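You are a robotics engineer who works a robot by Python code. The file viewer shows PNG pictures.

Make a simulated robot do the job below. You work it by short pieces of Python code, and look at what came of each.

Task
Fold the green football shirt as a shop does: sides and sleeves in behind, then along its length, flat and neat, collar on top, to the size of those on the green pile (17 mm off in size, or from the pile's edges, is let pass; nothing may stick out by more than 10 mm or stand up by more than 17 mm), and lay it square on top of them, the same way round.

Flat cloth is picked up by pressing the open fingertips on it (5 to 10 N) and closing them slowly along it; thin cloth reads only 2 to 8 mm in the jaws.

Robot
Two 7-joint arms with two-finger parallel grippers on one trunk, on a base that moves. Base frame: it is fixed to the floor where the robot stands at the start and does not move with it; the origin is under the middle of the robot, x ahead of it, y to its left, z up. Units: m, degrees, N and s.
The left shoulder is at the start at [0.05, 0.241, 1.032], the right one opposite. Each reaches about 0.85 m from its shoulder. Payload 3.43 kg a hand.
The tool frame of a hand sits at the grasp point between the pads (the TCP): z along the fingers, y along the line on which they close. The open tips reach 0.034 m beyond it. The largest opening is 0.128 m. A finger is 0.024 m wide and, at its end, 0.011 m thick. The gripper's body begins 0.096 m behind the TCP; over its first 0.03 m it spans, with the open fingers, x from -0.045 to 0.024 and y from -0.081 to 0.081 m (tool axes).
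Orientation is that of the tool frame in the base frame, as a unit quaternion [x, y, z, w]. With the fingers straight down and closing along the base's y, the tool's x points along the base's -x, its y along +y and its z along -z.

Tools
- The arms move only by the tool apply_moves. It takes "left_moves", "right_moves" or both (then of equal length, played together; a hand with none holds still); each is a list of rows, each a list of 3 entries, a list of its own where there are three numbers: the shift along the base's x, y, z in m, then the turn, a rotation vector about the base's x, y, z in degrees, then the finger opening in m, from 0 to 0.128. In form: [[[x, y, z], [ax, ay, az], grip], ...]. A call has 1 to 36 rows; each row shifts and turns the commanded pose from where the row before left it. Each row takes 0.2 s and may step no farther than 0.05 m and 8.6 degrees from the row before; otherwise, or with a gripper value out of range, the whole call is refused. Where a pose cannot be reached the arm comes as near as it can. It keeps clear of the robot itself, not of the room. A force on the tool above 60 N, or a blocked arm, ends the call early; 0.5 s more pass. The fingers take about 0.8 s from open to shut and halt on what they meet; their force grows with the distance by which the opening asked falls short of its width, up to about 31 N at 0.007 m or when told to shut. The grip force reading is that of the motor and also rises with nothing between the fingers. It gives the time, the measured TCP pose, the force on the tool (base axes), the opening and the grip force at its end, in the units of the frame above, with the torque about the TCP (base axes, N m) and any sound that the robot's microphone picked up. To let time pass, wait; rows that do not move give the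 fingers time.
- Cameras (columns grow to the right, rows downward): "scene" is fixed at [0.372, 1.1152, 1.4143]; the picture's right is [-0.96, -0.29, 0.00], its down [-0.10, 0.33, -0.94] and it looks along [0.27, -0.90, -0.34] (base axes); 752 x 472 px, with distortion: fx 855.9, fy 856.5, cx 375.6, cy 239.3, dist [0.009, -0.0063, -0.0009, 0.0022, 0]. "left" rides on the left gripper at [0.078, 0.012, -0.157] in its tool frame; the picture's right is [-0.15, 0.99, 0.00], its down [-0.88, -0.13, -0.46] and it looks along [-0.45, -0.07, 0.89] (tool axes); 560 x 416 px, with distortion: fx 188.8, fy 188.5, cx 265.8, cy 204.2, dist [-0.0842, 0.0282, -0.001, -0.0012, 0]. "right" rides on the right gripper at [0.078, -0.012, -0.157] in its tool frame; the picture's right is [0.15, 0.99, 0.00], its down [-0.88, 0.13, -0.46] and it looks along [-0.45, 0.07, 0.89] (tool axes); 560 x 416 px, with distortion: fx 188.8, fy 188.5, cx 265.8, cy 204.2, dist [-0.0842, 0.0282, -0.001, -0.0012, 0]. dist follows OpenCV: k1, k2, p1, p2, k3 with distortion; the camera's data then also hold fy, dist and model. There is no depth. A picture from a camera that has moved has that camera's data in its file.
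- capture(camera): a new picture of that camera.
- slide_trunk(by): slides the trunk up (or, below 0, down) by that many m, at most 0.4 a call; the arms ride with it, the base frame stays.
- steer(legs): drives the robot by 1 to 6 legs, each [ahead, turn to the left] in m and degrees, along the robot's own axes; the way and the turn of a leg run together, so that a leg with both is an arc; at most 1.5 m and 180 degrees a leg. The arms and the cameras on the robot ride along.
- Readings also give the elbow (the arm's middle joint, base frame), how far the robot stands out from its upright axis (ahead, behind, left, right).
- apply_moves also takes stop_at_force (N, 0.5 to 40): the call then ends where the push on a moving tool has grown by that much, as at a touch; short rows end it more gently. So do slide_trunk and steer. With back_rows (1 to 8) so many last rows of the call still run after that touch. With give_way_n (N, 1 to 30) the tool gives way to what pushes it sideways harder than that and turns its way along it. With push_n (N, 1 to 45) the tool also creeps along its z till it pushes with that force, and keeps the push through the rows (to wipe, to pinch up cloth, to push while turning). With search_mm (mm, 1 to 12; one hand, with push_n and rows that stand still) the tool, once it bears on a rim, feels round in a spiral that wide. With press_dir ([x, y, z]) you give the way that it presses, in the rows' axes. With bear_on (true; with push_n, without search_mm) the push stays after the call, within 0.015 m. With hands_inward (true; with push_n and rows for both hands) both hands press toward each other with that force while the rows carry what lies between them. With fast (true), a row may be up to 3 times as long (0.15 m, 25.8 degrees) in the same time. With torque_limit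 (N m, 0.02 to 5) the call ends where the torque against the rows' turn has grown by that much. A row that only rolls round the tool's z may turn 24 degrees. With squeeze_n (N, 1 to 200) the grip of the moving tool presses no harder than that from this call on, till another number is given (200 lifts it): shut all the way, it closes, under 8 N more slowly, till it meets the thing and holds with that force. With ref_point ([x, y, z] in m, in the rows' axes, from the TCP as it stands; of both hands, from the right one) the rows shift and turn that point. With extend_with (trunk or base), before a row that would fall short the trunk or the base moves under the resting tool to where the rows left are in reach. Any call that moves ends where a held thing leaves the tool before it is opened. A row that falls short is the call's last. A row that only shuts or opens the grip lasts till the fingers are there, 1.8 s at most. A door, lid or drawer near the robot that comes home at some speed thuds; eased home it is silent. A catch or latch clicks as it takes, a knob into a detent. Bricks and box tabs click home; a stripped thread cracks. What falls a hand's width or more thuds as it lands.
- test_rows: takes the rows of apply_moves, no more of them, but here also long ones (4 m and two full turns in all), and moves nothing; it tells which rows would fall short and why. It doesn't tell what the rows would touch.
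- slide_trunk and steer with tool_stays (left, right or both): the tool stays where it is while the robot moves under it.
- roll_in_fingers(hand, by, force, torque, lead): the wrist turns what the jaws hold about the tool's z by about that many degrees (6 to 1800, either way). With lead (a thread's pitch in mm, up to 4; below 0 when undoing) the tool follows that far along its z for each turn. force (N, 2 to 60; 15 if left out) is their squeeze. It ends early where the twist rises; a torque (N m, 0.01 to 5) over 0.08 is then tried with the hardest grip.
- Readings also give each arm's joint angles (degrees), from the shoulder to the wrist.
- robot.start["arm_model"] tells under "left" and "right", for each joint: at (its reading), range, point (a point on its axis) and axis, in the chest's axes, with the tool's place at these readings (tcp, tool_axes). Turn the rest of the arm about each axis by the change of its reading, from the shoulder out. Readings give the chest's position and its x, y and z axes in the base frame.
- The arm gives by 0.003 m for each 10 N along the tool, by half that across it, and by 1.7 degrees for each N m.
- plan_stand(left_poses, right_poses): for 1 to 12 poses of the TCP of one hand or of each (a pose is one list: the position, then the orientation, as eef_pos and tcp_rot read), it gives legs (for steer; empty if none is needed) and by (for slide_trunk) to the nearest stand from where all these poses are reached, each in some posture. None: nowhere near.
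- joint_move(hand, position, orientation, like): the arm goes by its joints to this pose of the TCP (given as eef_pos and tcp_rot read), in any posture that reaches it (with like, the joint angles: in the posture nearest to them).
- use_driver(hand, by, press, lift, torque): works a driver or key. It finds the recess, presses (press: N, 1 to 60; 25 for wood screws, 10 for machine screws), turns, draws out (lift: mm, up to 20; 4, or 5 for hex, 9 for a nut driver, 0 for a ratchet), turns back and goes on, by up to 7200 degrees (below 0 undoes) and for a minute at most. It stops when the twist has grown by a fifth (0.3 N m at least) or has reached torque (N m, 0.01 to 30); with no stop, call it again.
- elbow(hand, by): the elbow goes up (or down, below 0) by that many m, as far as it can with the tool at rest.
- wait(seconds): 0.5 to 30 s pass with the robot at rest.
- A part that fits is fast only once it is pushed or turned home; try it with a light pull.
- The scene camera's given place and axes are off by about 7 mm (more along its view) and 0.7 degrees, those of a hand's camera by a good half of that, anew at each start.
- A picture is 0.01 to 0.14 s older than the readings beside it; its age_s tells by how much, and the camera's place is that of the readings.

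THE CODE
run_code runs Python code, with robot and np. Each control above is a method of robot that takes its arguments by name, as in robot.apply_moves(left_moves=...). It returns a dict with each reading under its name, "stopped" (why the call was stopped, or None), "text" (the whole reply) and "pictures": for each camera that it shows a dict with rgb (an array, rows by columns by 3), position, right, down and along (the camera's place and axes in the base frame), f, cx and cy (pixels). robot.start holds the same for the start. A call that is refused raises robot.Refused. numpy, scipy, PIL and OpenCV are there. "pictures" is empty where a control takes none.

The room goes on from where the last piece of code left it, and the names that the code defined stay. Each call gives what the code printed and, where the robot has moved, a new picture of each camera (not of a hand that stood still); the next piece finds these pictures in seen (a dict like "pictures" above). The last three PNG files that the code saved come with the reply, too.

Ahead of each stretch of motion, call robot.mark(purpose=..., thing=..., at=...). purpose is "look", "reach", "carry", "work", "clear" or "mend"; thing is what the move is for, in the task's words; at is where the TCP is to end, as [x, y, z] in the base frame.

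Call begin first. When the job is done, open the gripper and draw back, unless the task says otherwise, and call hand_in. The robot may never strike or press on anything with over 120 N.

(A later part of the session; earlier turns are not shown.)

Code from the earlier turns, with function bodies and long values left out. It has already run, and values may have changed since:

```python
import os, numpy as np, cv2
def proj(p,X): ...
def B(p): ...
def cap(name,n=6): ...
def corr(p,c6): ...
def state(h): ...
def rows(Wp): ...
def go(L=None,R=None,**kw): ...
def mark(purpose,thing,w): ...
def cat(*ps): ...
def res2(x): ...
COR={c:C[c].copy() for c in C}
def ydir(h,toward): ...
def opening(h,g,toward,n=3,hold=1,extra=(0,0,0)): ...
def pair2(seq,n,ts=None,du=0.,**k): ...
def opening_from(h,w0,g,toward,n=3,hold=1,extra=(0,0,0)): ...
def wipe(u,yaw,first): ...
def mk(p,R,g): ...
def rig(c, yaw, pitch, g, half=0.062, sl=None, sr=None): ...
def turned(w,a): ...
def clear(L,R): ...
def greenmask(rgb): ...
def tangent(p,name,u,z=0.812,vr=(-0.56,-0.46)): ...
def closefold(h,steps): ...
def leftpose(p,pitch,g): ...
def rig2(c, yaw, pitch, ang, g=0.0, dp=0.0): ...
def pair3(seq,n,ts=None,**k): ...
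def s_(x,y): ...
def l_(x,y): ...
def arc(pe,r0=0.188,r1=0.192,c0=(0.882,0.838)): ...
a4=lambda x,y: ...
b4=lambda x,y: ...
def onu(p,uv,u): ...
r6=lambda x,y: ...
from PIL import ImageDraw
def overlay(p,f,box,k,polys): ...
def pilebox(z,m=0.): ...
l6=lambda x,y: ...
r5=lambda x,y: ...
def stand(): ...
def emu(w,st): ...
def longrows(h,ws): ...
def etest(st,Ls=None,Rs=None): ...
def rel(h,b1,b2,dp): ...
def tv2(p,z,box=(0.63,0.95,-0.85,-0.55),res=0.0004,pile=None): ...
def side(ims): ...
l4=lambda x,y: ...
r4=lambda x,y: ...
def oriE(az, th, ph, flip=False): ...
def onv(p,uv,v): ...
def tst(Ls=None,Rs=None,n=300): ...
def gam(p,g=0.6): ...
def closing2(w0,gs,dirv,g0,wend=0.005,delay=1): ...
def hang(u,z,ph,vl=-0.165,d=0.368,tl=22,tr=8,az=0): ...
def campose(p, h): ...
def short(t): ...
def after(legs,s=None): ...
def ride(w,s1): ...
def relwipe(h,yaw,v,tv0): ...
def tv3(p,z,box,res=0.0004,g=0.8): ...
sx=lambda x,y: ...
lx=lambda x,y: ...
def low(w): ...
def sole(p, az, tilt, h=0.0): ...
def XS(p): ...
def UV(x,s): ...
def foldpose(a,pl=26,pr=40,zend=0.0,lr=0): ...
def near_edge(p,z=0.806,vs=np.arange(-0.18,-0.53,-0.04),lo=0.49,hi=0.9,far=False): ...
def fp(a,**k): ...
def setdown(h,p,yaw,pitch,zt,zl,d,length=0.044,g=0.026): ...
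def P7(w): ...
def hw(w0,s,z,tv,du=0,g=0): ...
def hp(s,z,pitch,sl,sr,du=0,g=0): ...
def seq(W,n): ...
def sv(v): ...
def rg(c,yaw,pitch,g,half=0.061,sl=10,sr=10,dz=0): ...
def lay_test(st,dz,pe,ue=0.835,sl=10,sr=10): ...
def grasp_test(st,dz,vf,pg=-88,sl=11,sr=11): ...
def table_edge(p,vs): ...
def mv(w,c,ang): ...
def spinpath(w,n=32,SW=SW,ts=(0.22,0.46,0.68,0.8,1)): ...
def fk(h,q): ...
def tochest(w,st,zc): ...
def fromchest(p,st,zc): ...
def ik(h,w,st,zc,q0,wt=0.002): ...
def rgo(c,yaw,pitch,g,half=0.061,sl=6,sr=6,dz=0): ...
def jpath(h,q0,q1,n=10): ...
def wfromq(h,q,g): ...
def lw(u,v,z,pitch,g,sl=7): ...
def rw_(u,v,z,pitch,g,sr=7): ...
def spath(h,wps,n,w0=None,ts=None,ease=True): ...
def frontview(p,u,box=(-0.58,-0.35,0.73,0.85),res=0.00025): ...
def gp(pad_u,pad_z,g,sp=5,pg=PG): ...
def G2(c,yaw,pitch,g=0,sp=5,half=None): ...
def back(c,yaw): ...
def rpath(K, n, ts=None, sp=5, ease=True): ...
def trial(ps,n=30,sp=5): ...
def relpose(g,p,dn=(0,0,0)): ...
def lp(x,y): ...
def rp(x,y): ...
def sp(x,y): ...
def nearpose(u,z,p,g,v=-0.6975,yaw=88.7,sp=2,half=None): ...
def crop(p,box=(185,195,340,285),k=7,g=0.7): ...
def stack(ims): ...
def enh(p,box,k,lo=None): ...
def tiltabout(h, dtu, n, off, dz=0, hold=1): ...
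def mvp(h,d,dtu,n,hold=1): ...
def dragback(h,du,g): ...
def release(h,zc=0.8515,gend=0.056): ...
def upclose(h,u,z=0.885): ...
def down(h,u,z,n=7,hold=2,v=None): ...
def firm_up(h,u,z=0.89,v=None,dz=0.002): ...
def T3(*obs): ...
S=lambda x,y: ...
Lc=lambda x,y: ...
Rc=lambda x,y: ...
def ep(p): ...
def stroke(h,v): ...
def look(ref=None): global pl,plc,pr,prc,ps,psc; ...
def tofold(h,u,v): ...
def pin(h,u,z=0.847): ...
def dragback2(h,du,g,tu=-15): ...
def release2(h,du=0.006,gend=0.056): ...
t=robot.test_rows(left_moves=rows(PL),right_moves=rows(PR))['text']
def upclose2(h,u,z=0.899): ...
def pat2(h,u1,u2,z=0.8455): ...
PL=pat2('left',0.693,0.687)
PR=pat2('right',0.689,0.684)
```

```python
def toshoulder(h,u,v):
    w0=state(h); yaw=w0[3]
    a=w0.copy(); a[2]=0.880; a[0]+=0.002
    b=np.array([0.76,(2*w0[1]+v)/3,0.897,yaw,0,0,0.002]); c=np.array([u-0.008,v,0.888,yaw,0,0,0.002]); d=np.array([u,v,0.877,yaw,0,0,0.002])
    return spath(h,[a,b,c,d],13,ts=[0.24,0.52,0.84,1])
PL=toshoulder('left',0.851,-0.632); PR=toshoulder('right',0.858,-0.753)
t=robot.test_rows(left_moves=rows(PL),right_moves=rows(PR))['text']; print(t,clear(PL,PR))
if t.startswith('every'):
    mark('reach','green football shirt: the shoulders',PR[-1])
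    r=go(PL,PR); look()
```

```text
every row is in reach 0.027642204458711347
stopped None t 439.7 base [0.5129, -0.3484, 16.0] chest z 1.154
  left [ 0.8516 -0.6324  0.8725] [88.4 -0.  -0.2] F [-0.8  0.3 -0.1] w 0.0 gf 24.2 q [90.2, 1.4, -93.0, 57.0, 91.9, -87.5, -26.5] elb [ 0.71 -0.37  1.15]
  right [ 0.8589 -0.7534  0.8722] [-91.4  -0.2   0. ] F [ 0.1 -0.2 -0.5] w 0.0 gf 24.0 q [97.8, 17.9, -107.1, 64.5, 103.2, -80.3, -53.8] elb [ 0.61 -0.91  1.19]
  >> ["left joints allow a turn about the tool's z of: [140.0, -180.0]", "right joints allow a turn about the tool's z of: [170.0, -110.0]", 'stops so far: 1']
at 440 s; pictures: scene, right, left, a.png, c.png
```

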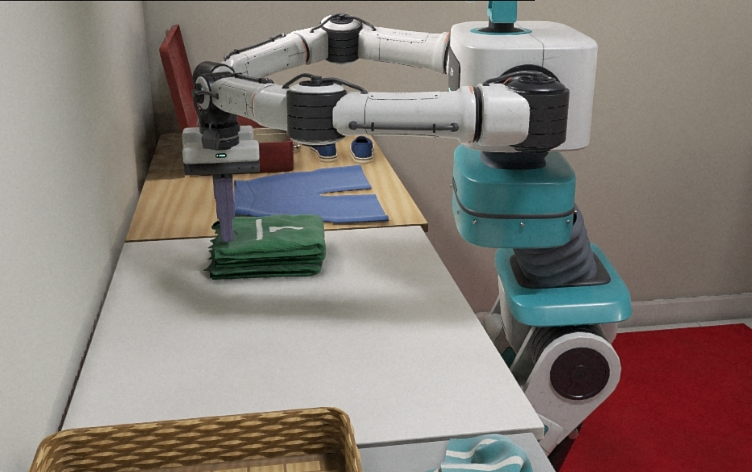

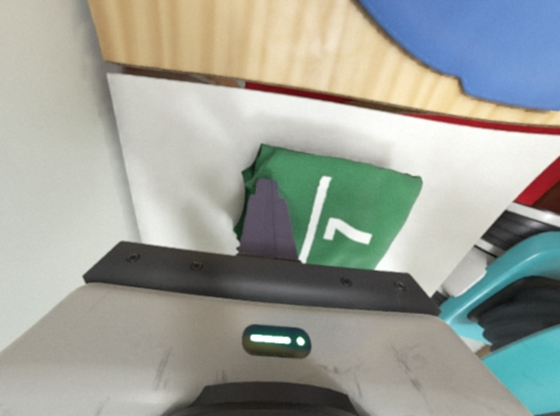

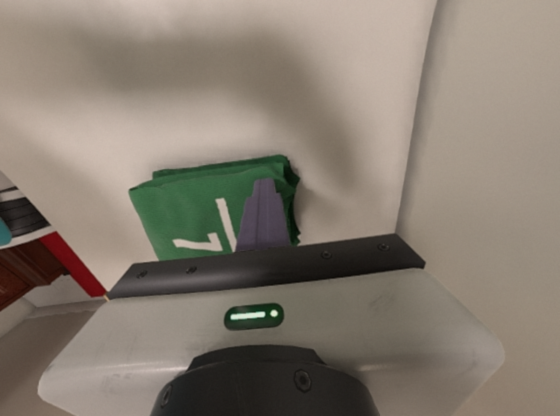

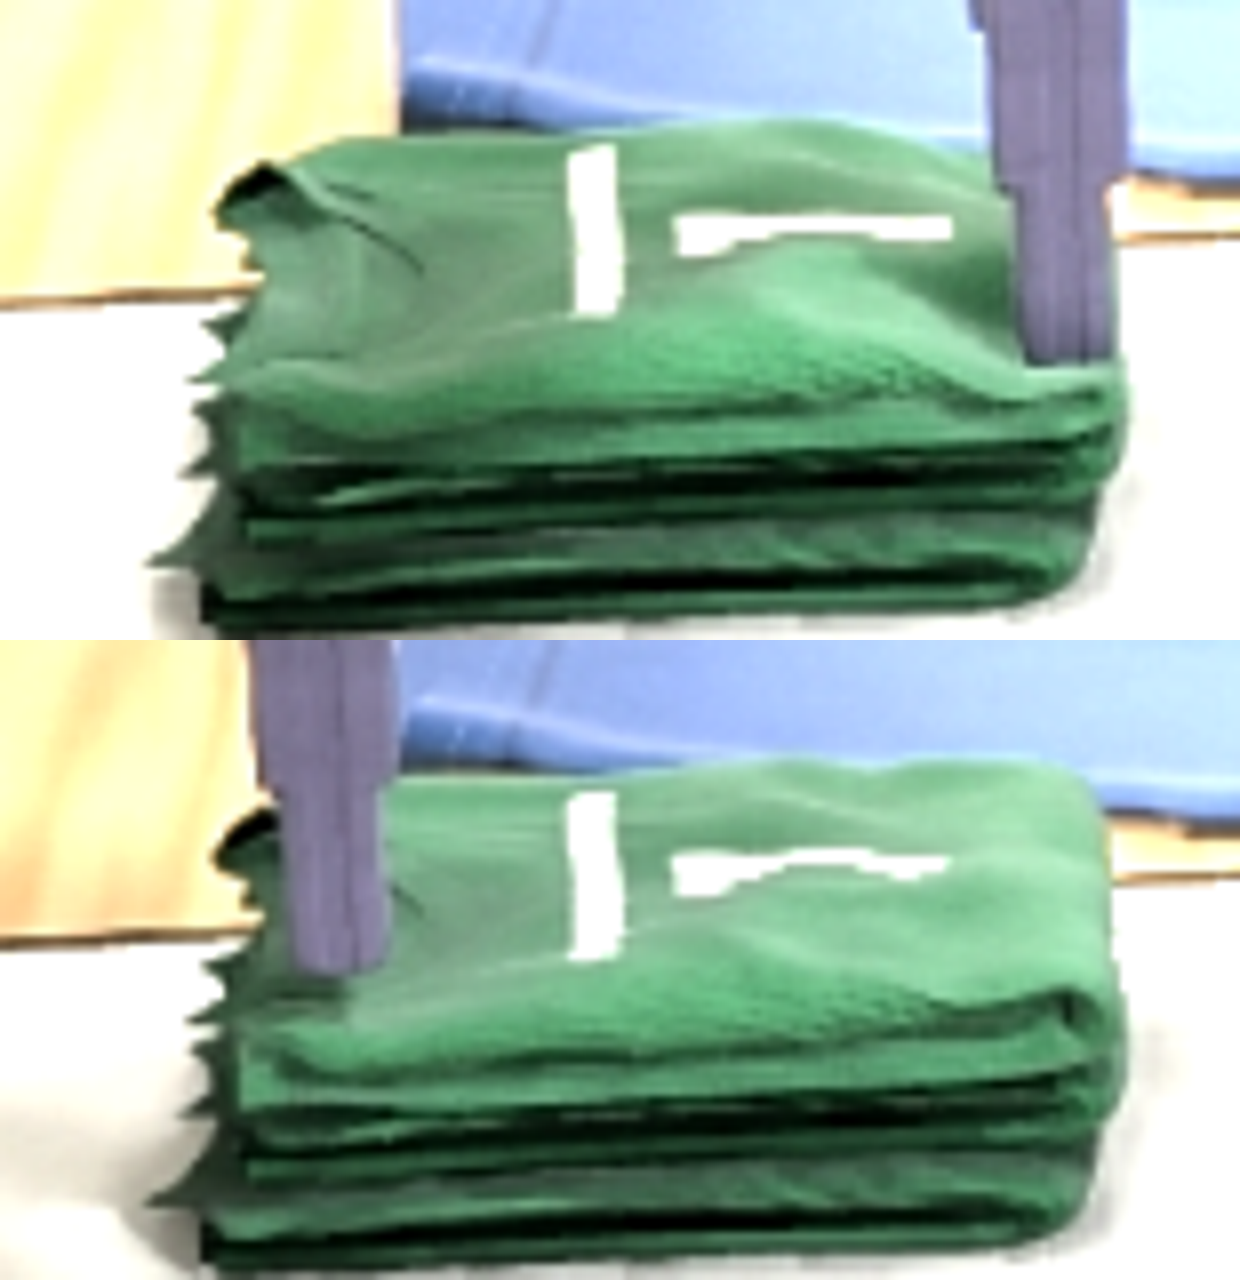

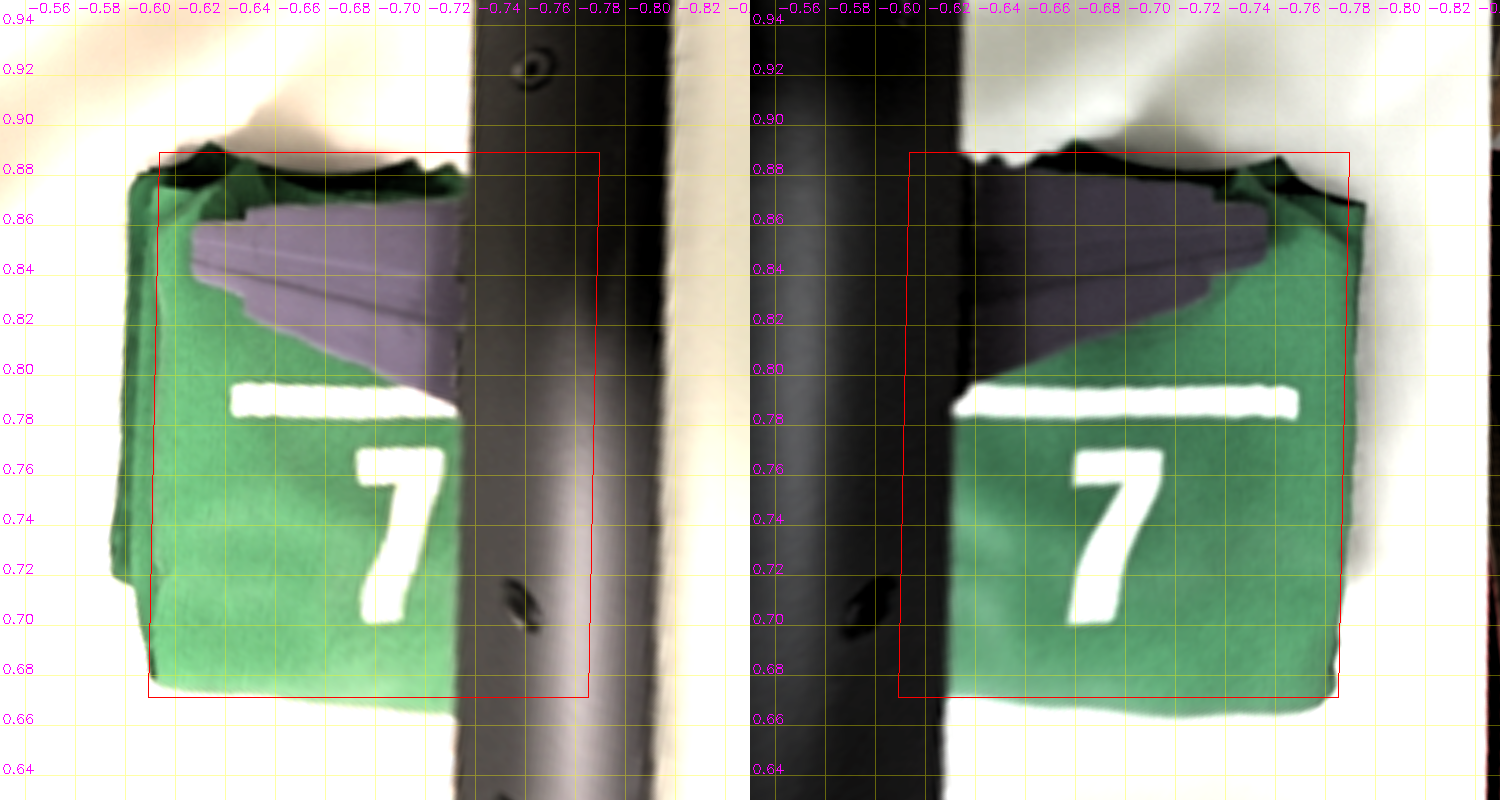

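```python
def draw(h,du,z=0.8515):
    w0=state(h); a=w0.copy(); a[2]=z+0.002; a[0]+=0.002; b=a.copy(); b[2]=z; b[0]+=du; b[4]=0;b[5]=0
    P=spath(h,[a,b],9,ts=[0.5,1]); return np.vstack([P,P[-1:]])
PL=draw('left',0.006); PR=draw('right',0.006)
mark('work','green football shirt: smooth the shoulders flat',PR[-1])
r=go(PL,PR); look()
```

```text
stopped None t 441.7 base [0.5129, -0.3484, 16.0] chest z 1.154
  left [ 0.8592 -0.6323  0.8517] [88.5 -0.1  0.4] F [-0.1 -0.2 -0.1] w 0.0 gf 24.3 q [88.1, -0.2, -93.6, 53.1, 90.5, -86.4, -28.7] elb [ 0.71 -0.38  1.14]
  right [ 0.8658 -0.7538  0.852 ] [-91.4  -0.2   0. ] F [-1.1  1.3  2.4] w 0.0 gf 24.4 q [95.2, 16.5, -107.1, 61.3, 102.1, -79.1, -55.2] elb [ 0.61 -0.9   1.18]
  >> ["left joints allow a turn about the tool's z of: [140.0, -180.0]", "right joints allow a turn about the tool's z of: [170.0, -110.0]", 'stops so far: 1']
at 442 s; pictures: scene, right, left, a.png, c.png
```

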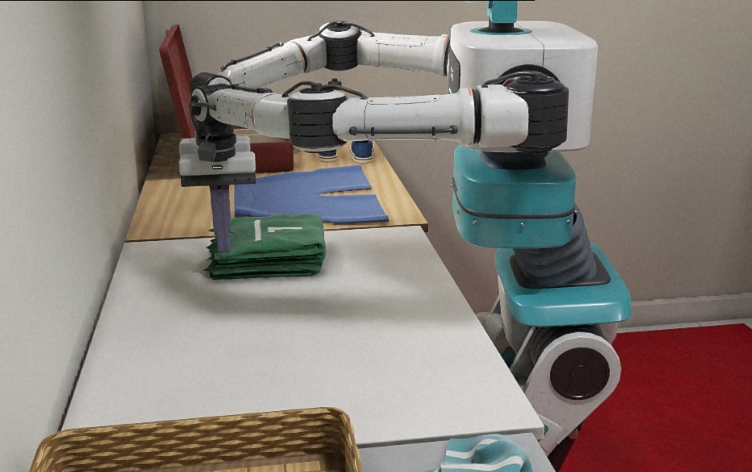

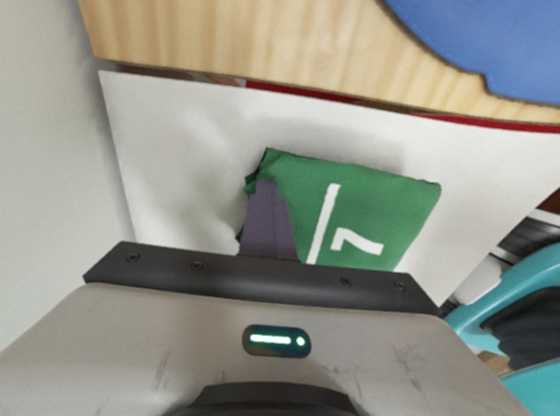

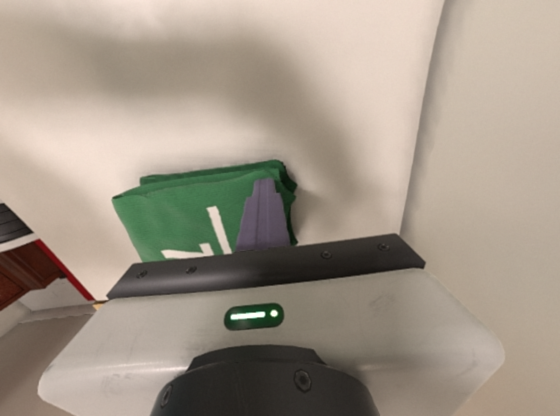

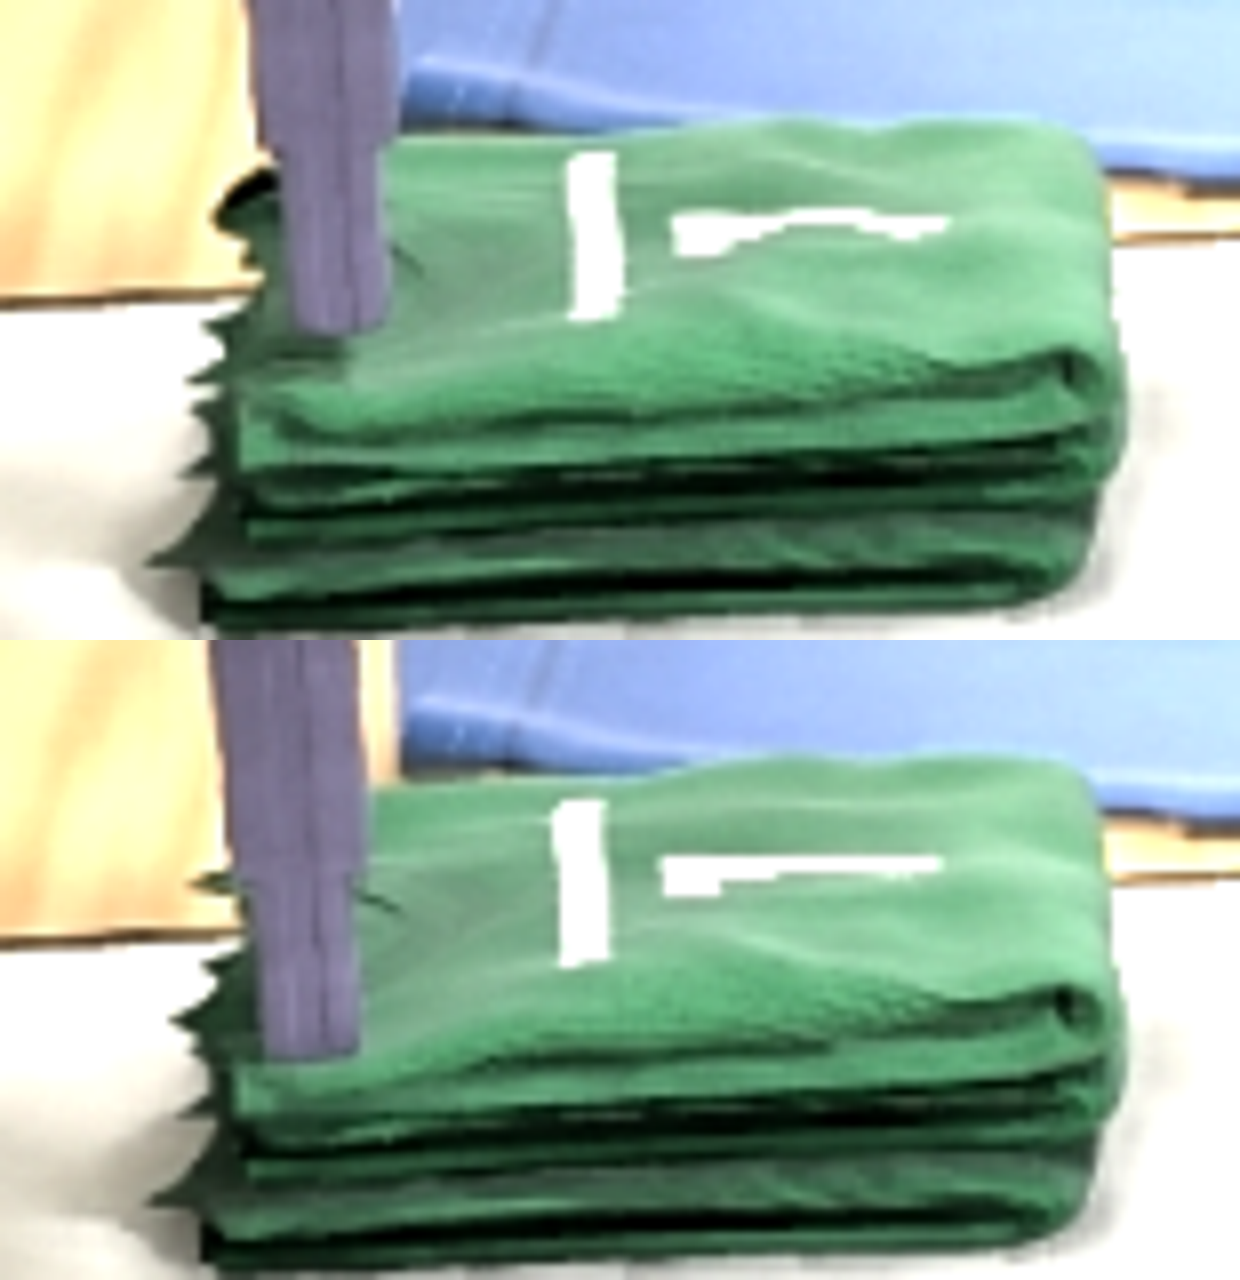

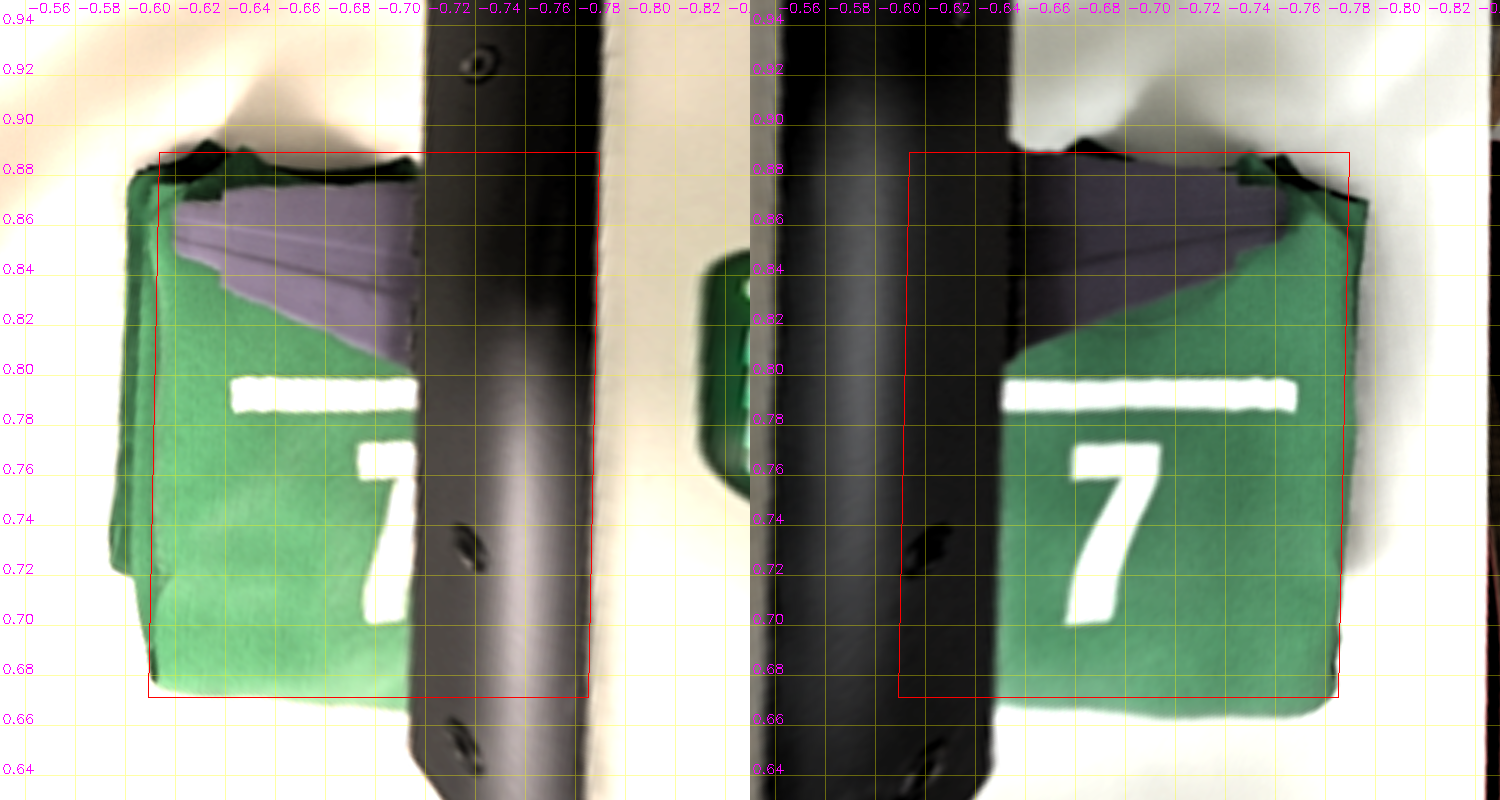

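```python
ps=cap('scene',16); pl=cap('left',16); pr=cap('right',16)
psc=corr(ps,COR['scene']); plc=corr(pl,COR['left']); prc=corr(pr,COR['right'])
stack([enh(pl,(105,150,305,265),6),enh(pr,(235,135,435,250),6)]).save('a.png')
im=enh(ps,(195,205,335,280),10); d=ImageDraw.Draw(im)
for v,col in [(-0.63,(255,0,0)),(-0.70,(0,0,255)),(-0.77,(255,0,255))]:
    for z in (0.857,0.865,0.874):
        q=proj(psc,np.array([B(np.array([u,v,z])) for u in (0.67,0.72,0.77)])); q=(q+0.5-np.array([195,205]))*10
        d.line([tuple(x) for x in q],fill=col); d.text(tuple(q[0]),f'{v} {z}',fill=col)
im.save('b.png')
```

```text
at 442 s; pictures: a.png, b.png
```

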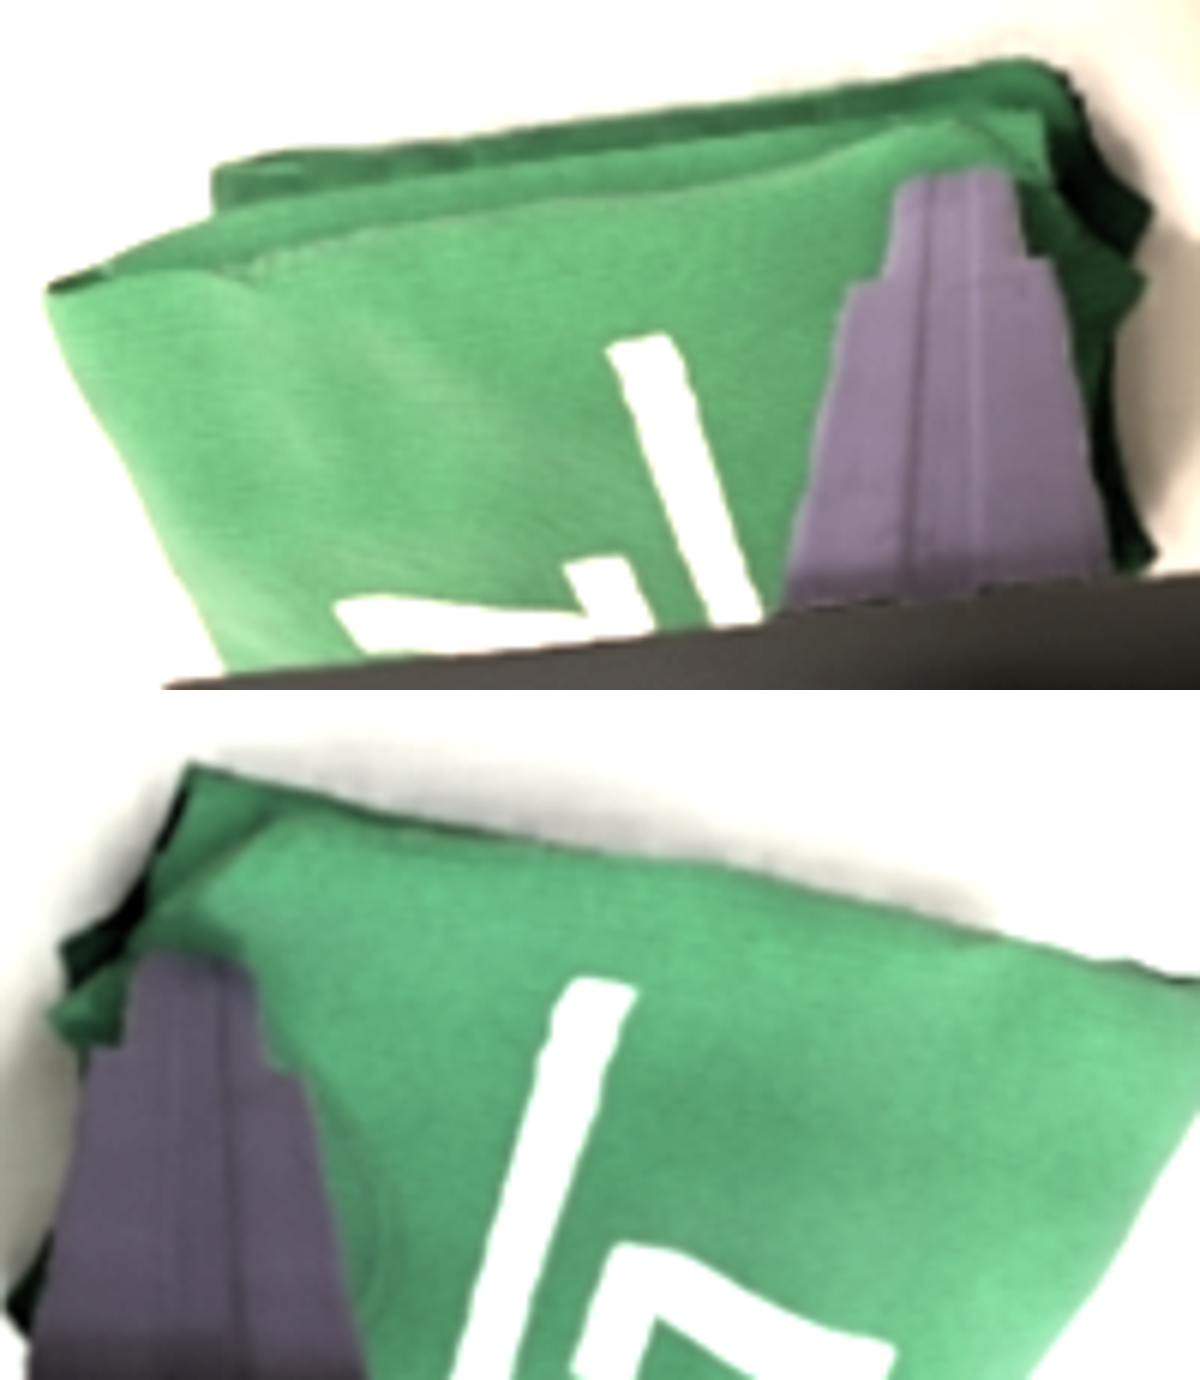

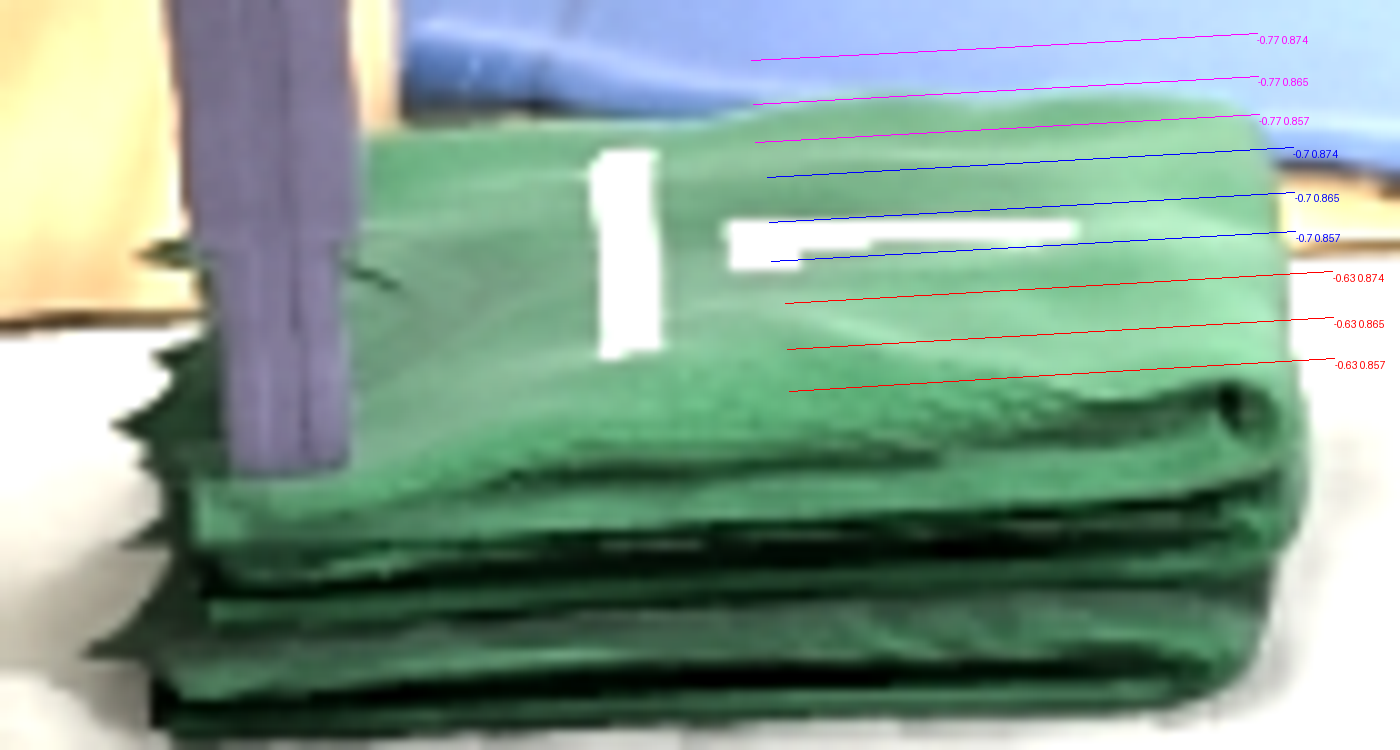

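```python
w0=state('right'); yaw=w0[3]
a=w0.copy(); a[2]=0.868; a[0]+=0.001
b=np.array([0.850,-0.767,0.873,yaw,0,0,0.002]); c=np.array([0.843,-0.773,0.864,yaw,0,0,0.002]); d=np.array([0.845,-0.7735,0.852,yaw,0,0,0.002]); e=np.array([0.853,-0.7765,0.8505,yaw,0,0,0.002])
PR=spath('right',[a,b,c,d,e],16,ts=[0.2,0.38,0.52,0.72,1]); PR=np.vstack([PR,PR[-1:]])
l0=state('left'); l1=l0.copy(); l1[2]=0.849; l2=l1.copy(); l2[0]+=0.004; l2[1]+=0.0015
PL=cat(np.array([l0]*9),spath('left',[l1,l2],8,ts=[0.4,1])); PL=np.vstack([PL,PL[-1:]])
print(len(PL),len(PR))
t=robot.test_rows(left_moves=rows(PL),right_moves=rows(PR))['text']; print(t,clear(PL,PR))
if t.startswith('every'):
    mark('work','green football shirt: smooth the shoulders over the hem',PR[-1])
    r=go(PL,PR); look()
    stack([enh(pl,(105,150,305,265),6),enh(pr,(235,135,435,250),6)]).save('b.png')
```

```text
18 18
every row is in reach 0.027144055394242694
stopped None t 445.3 base [0.5129, -0.3484, 16.0] chest z 1.1547
  left [ 0.8632 -0.6313  0.8492] [88.5 -0.1  0.4] F [-1.5 -0.1  1.7] w 0.0 gf 24.2 q [87.7, -0.6, -93.6, 51.5, 90.3, -86.2, -29.8] elb [ 0.7  -0.38  1.14]
  right [ 0.8529 -0.7757  0.8506] [-91.4  -0.2  -0.1] F [-2.2  0.7  2.9] w 0.0 gf 24.3 q [95.9, 21.2, -107.8, 66.5, 101.6, -78.2, -54.9] elb [ 0.6  -0.92  1.18]
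  >> ["left joints allow a turn about the tool's z of: [140.0, -200.0]", "right joints allow a turn about the tool's z of: [240.0, -110.0]", 'stops so far: 1']
at 446 s; pictures: scene, right, left, a.png, c.png, b.png
```

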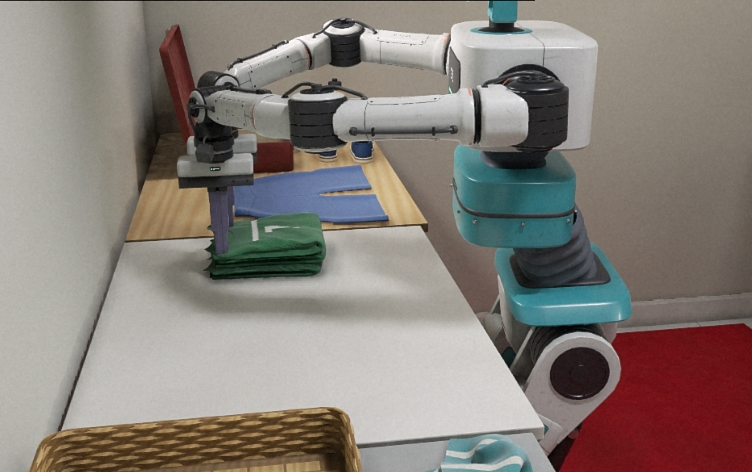

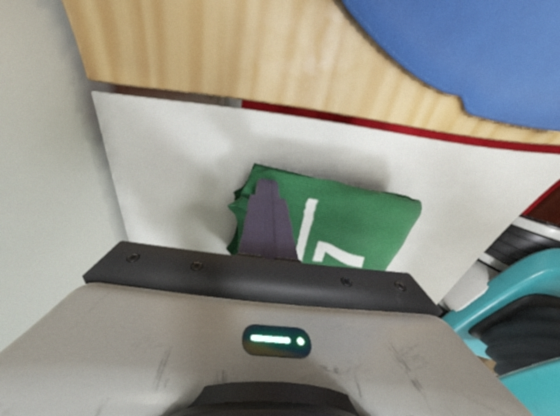

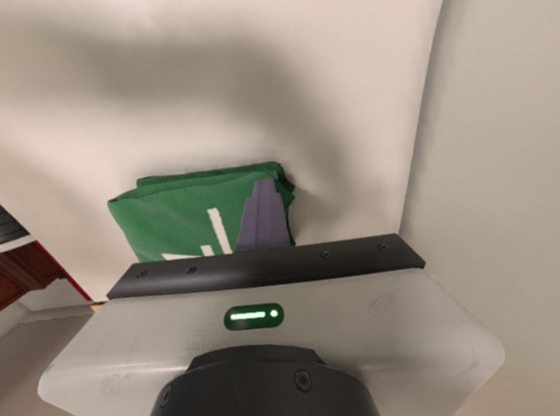

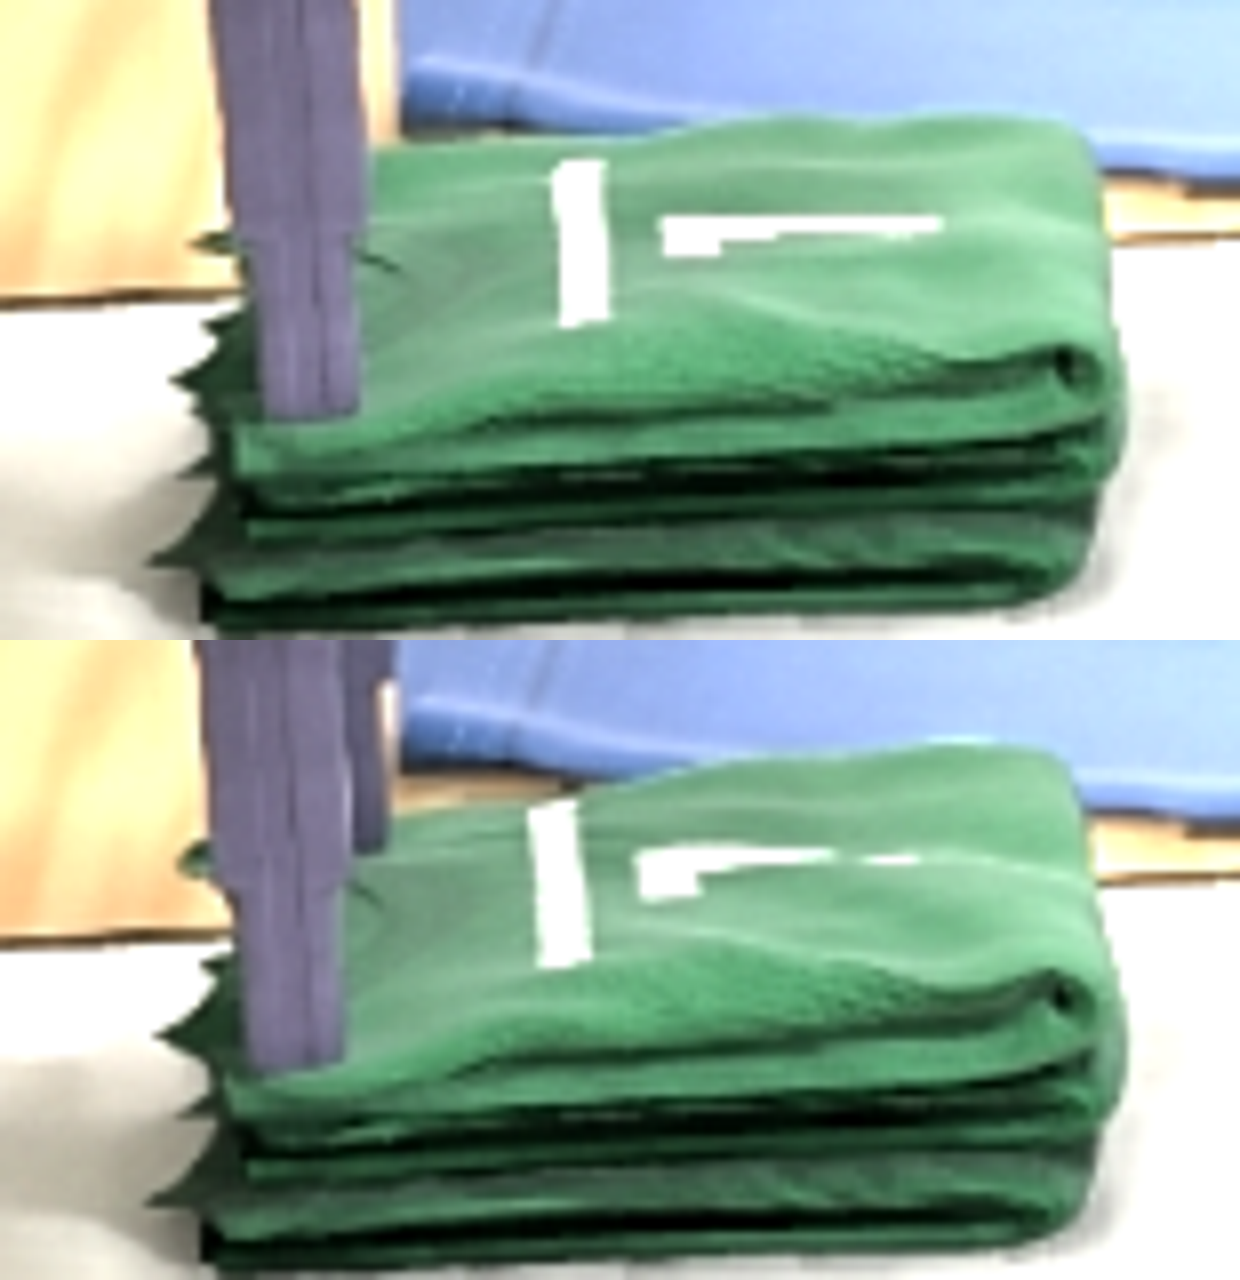

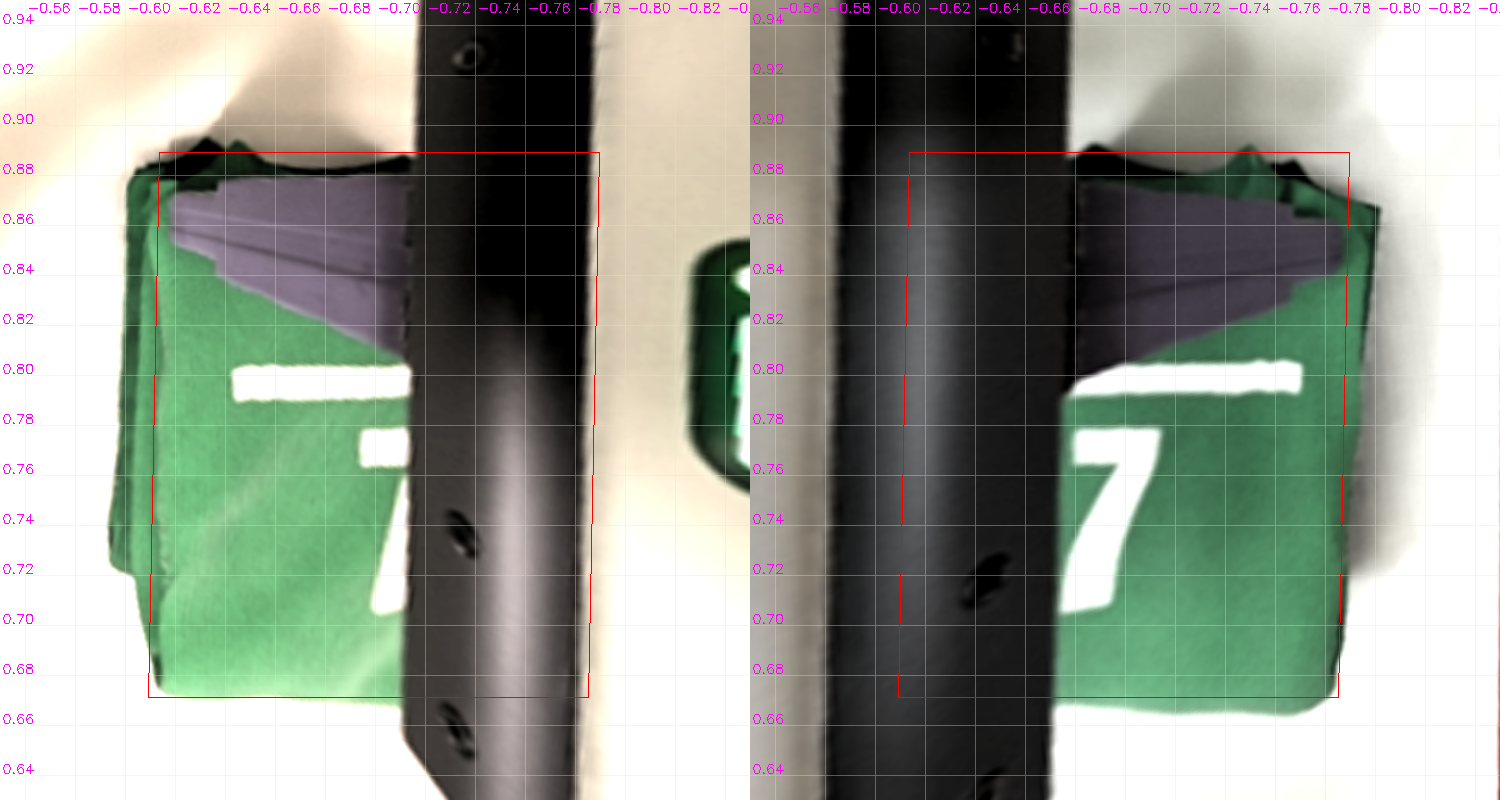

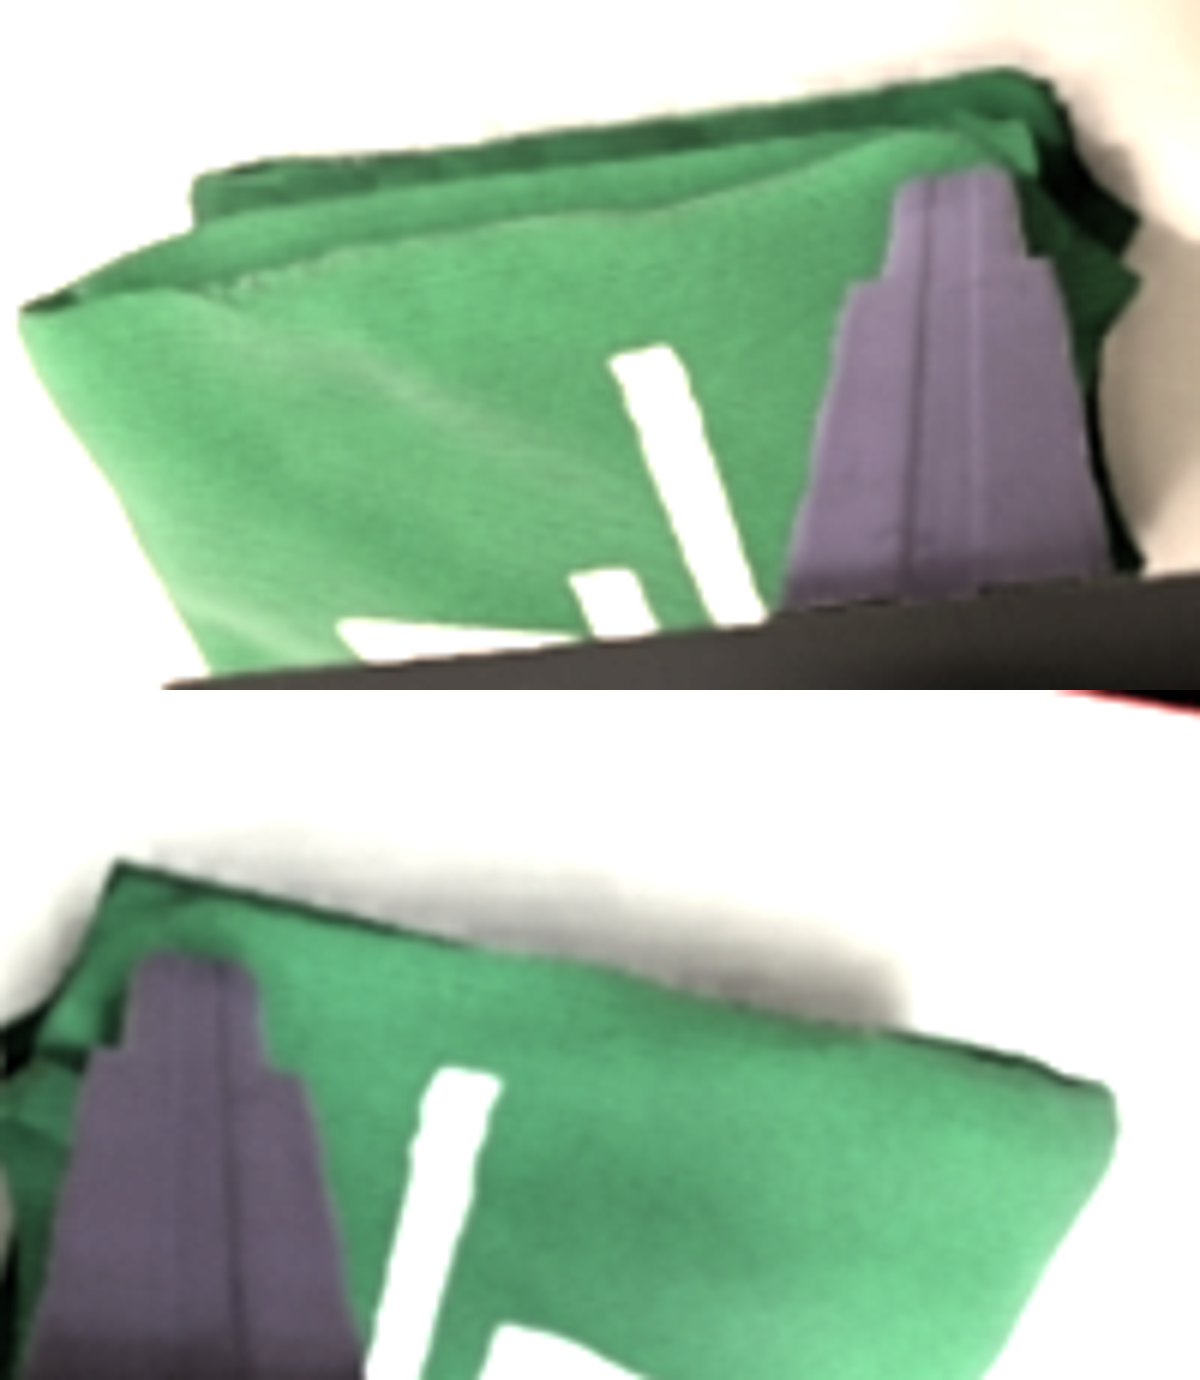

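```python
def drawback(h,du,dv,u,v):
    w0=state(h); yaw=w0[3]
    a=w0.copy(); a[0]+=du; a[1]+=dv; a[2]-=0.0007
    P1=spath(h,[a],5); 
    b=a.copy(); b[2]=0.874; c=np.array([0.79,(a[1]+v)/2,0.895,yaw,0,0,0.002]); d=np.array([u+0.012,v,0.892,yaw,0,0,0.002]); e=np.array([u,v,0.882,yaw,0,0,0.002])
    return cat(P1,np.array([a,a]),spath(h,[b,c,d,e],14,w0=a,ts=[0.22,0.53,0.85,1]))
PL=drawback('left',0.003,0.001,0.693,-0.645); PR=drawback('right',0.007,-0.001,0.690,-0.758)
t=robot.test_rows(left_moves=rows(PL),right_moves=rows(PR))['text']; print(t,clear(PL,PR))
if t.startswith('every') and clear(PL,PR)>0.015:
    mark('work','green football shirt: smooth the shoulders over the hem',PR[6])
    r=go(PL[:7],PR[:7])
    mark('reach','green football shirt: the fold',PR[-1])
    r=go(PL[6:],PR[6:]); look()
    side([enh(pl,(320,115,410,255),7),enh(pr,(100,120,190,260),7)]).save('b.png')
```

```text
every row is in reach 0.0189819672904301
stopped None t 447.1 base [0.5129, -0.3484, 16.0] chest z 1.1547
  left [ 0.8658 -0.6299  0.8491] [88.5 -0.1  0.4] F [-1.2 -1.2  2.2] w 0.0 gf 23.5 q [87.6, -0.7, -93.5, 50.8, 90.2, -86.2, -30.5] elb [ 0.7  -0.38  1.14]
  right [ 0.8603 -0.777   0.8501] [-91.4  -0.2   0. ] F [-2.1  2.   2.3] w 0.0 gf 24.2 q [95.3, 20.0, -107.5, 63.6, 101.8, -78.6, -56.5] elb [ 0.6  -0.92  1.18]
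  >> ["left joints allow a turn about the tool's z of: [140.0, -200.0]", "right joints allow a turn about the tool's z of: [240.0, -110.0]", 'stops so far: 1']
stopped None t 450.3 base [0.5129, -0.3484, 16.0] chest z 1.1542
  left [ 0.6931 -0.6445  0.8811] [88.5 -0.  -0.2] F [-0.3  0.  -0.3] w 0.0 gf 23.5 q [92.1, 6.1, -92.8, 93.9, 91.8, -87.1, 5.7] elb [ 0.71 -0.34  1.16]
  right [ 0.6903 -0.759   0.8816] [-91.4   0.1  -0.1] F [-0.4 -0.1  2.5] w 0.0 gf 23.9 q [107.1, 40.0, -110.8, 113.6, 98.3, -76.2, -27.9] elb [ 0.53 -1.    1.22]
  >> ["left joints allow a turn about the tool's z of: [150.0, -170.0]", "right joints allow a turn about the tool's z of: [170.0, -140.0]", 'stops so far: 1']
at 450 s; pictures: scene, right, left, a.png, c.png, b.png
```

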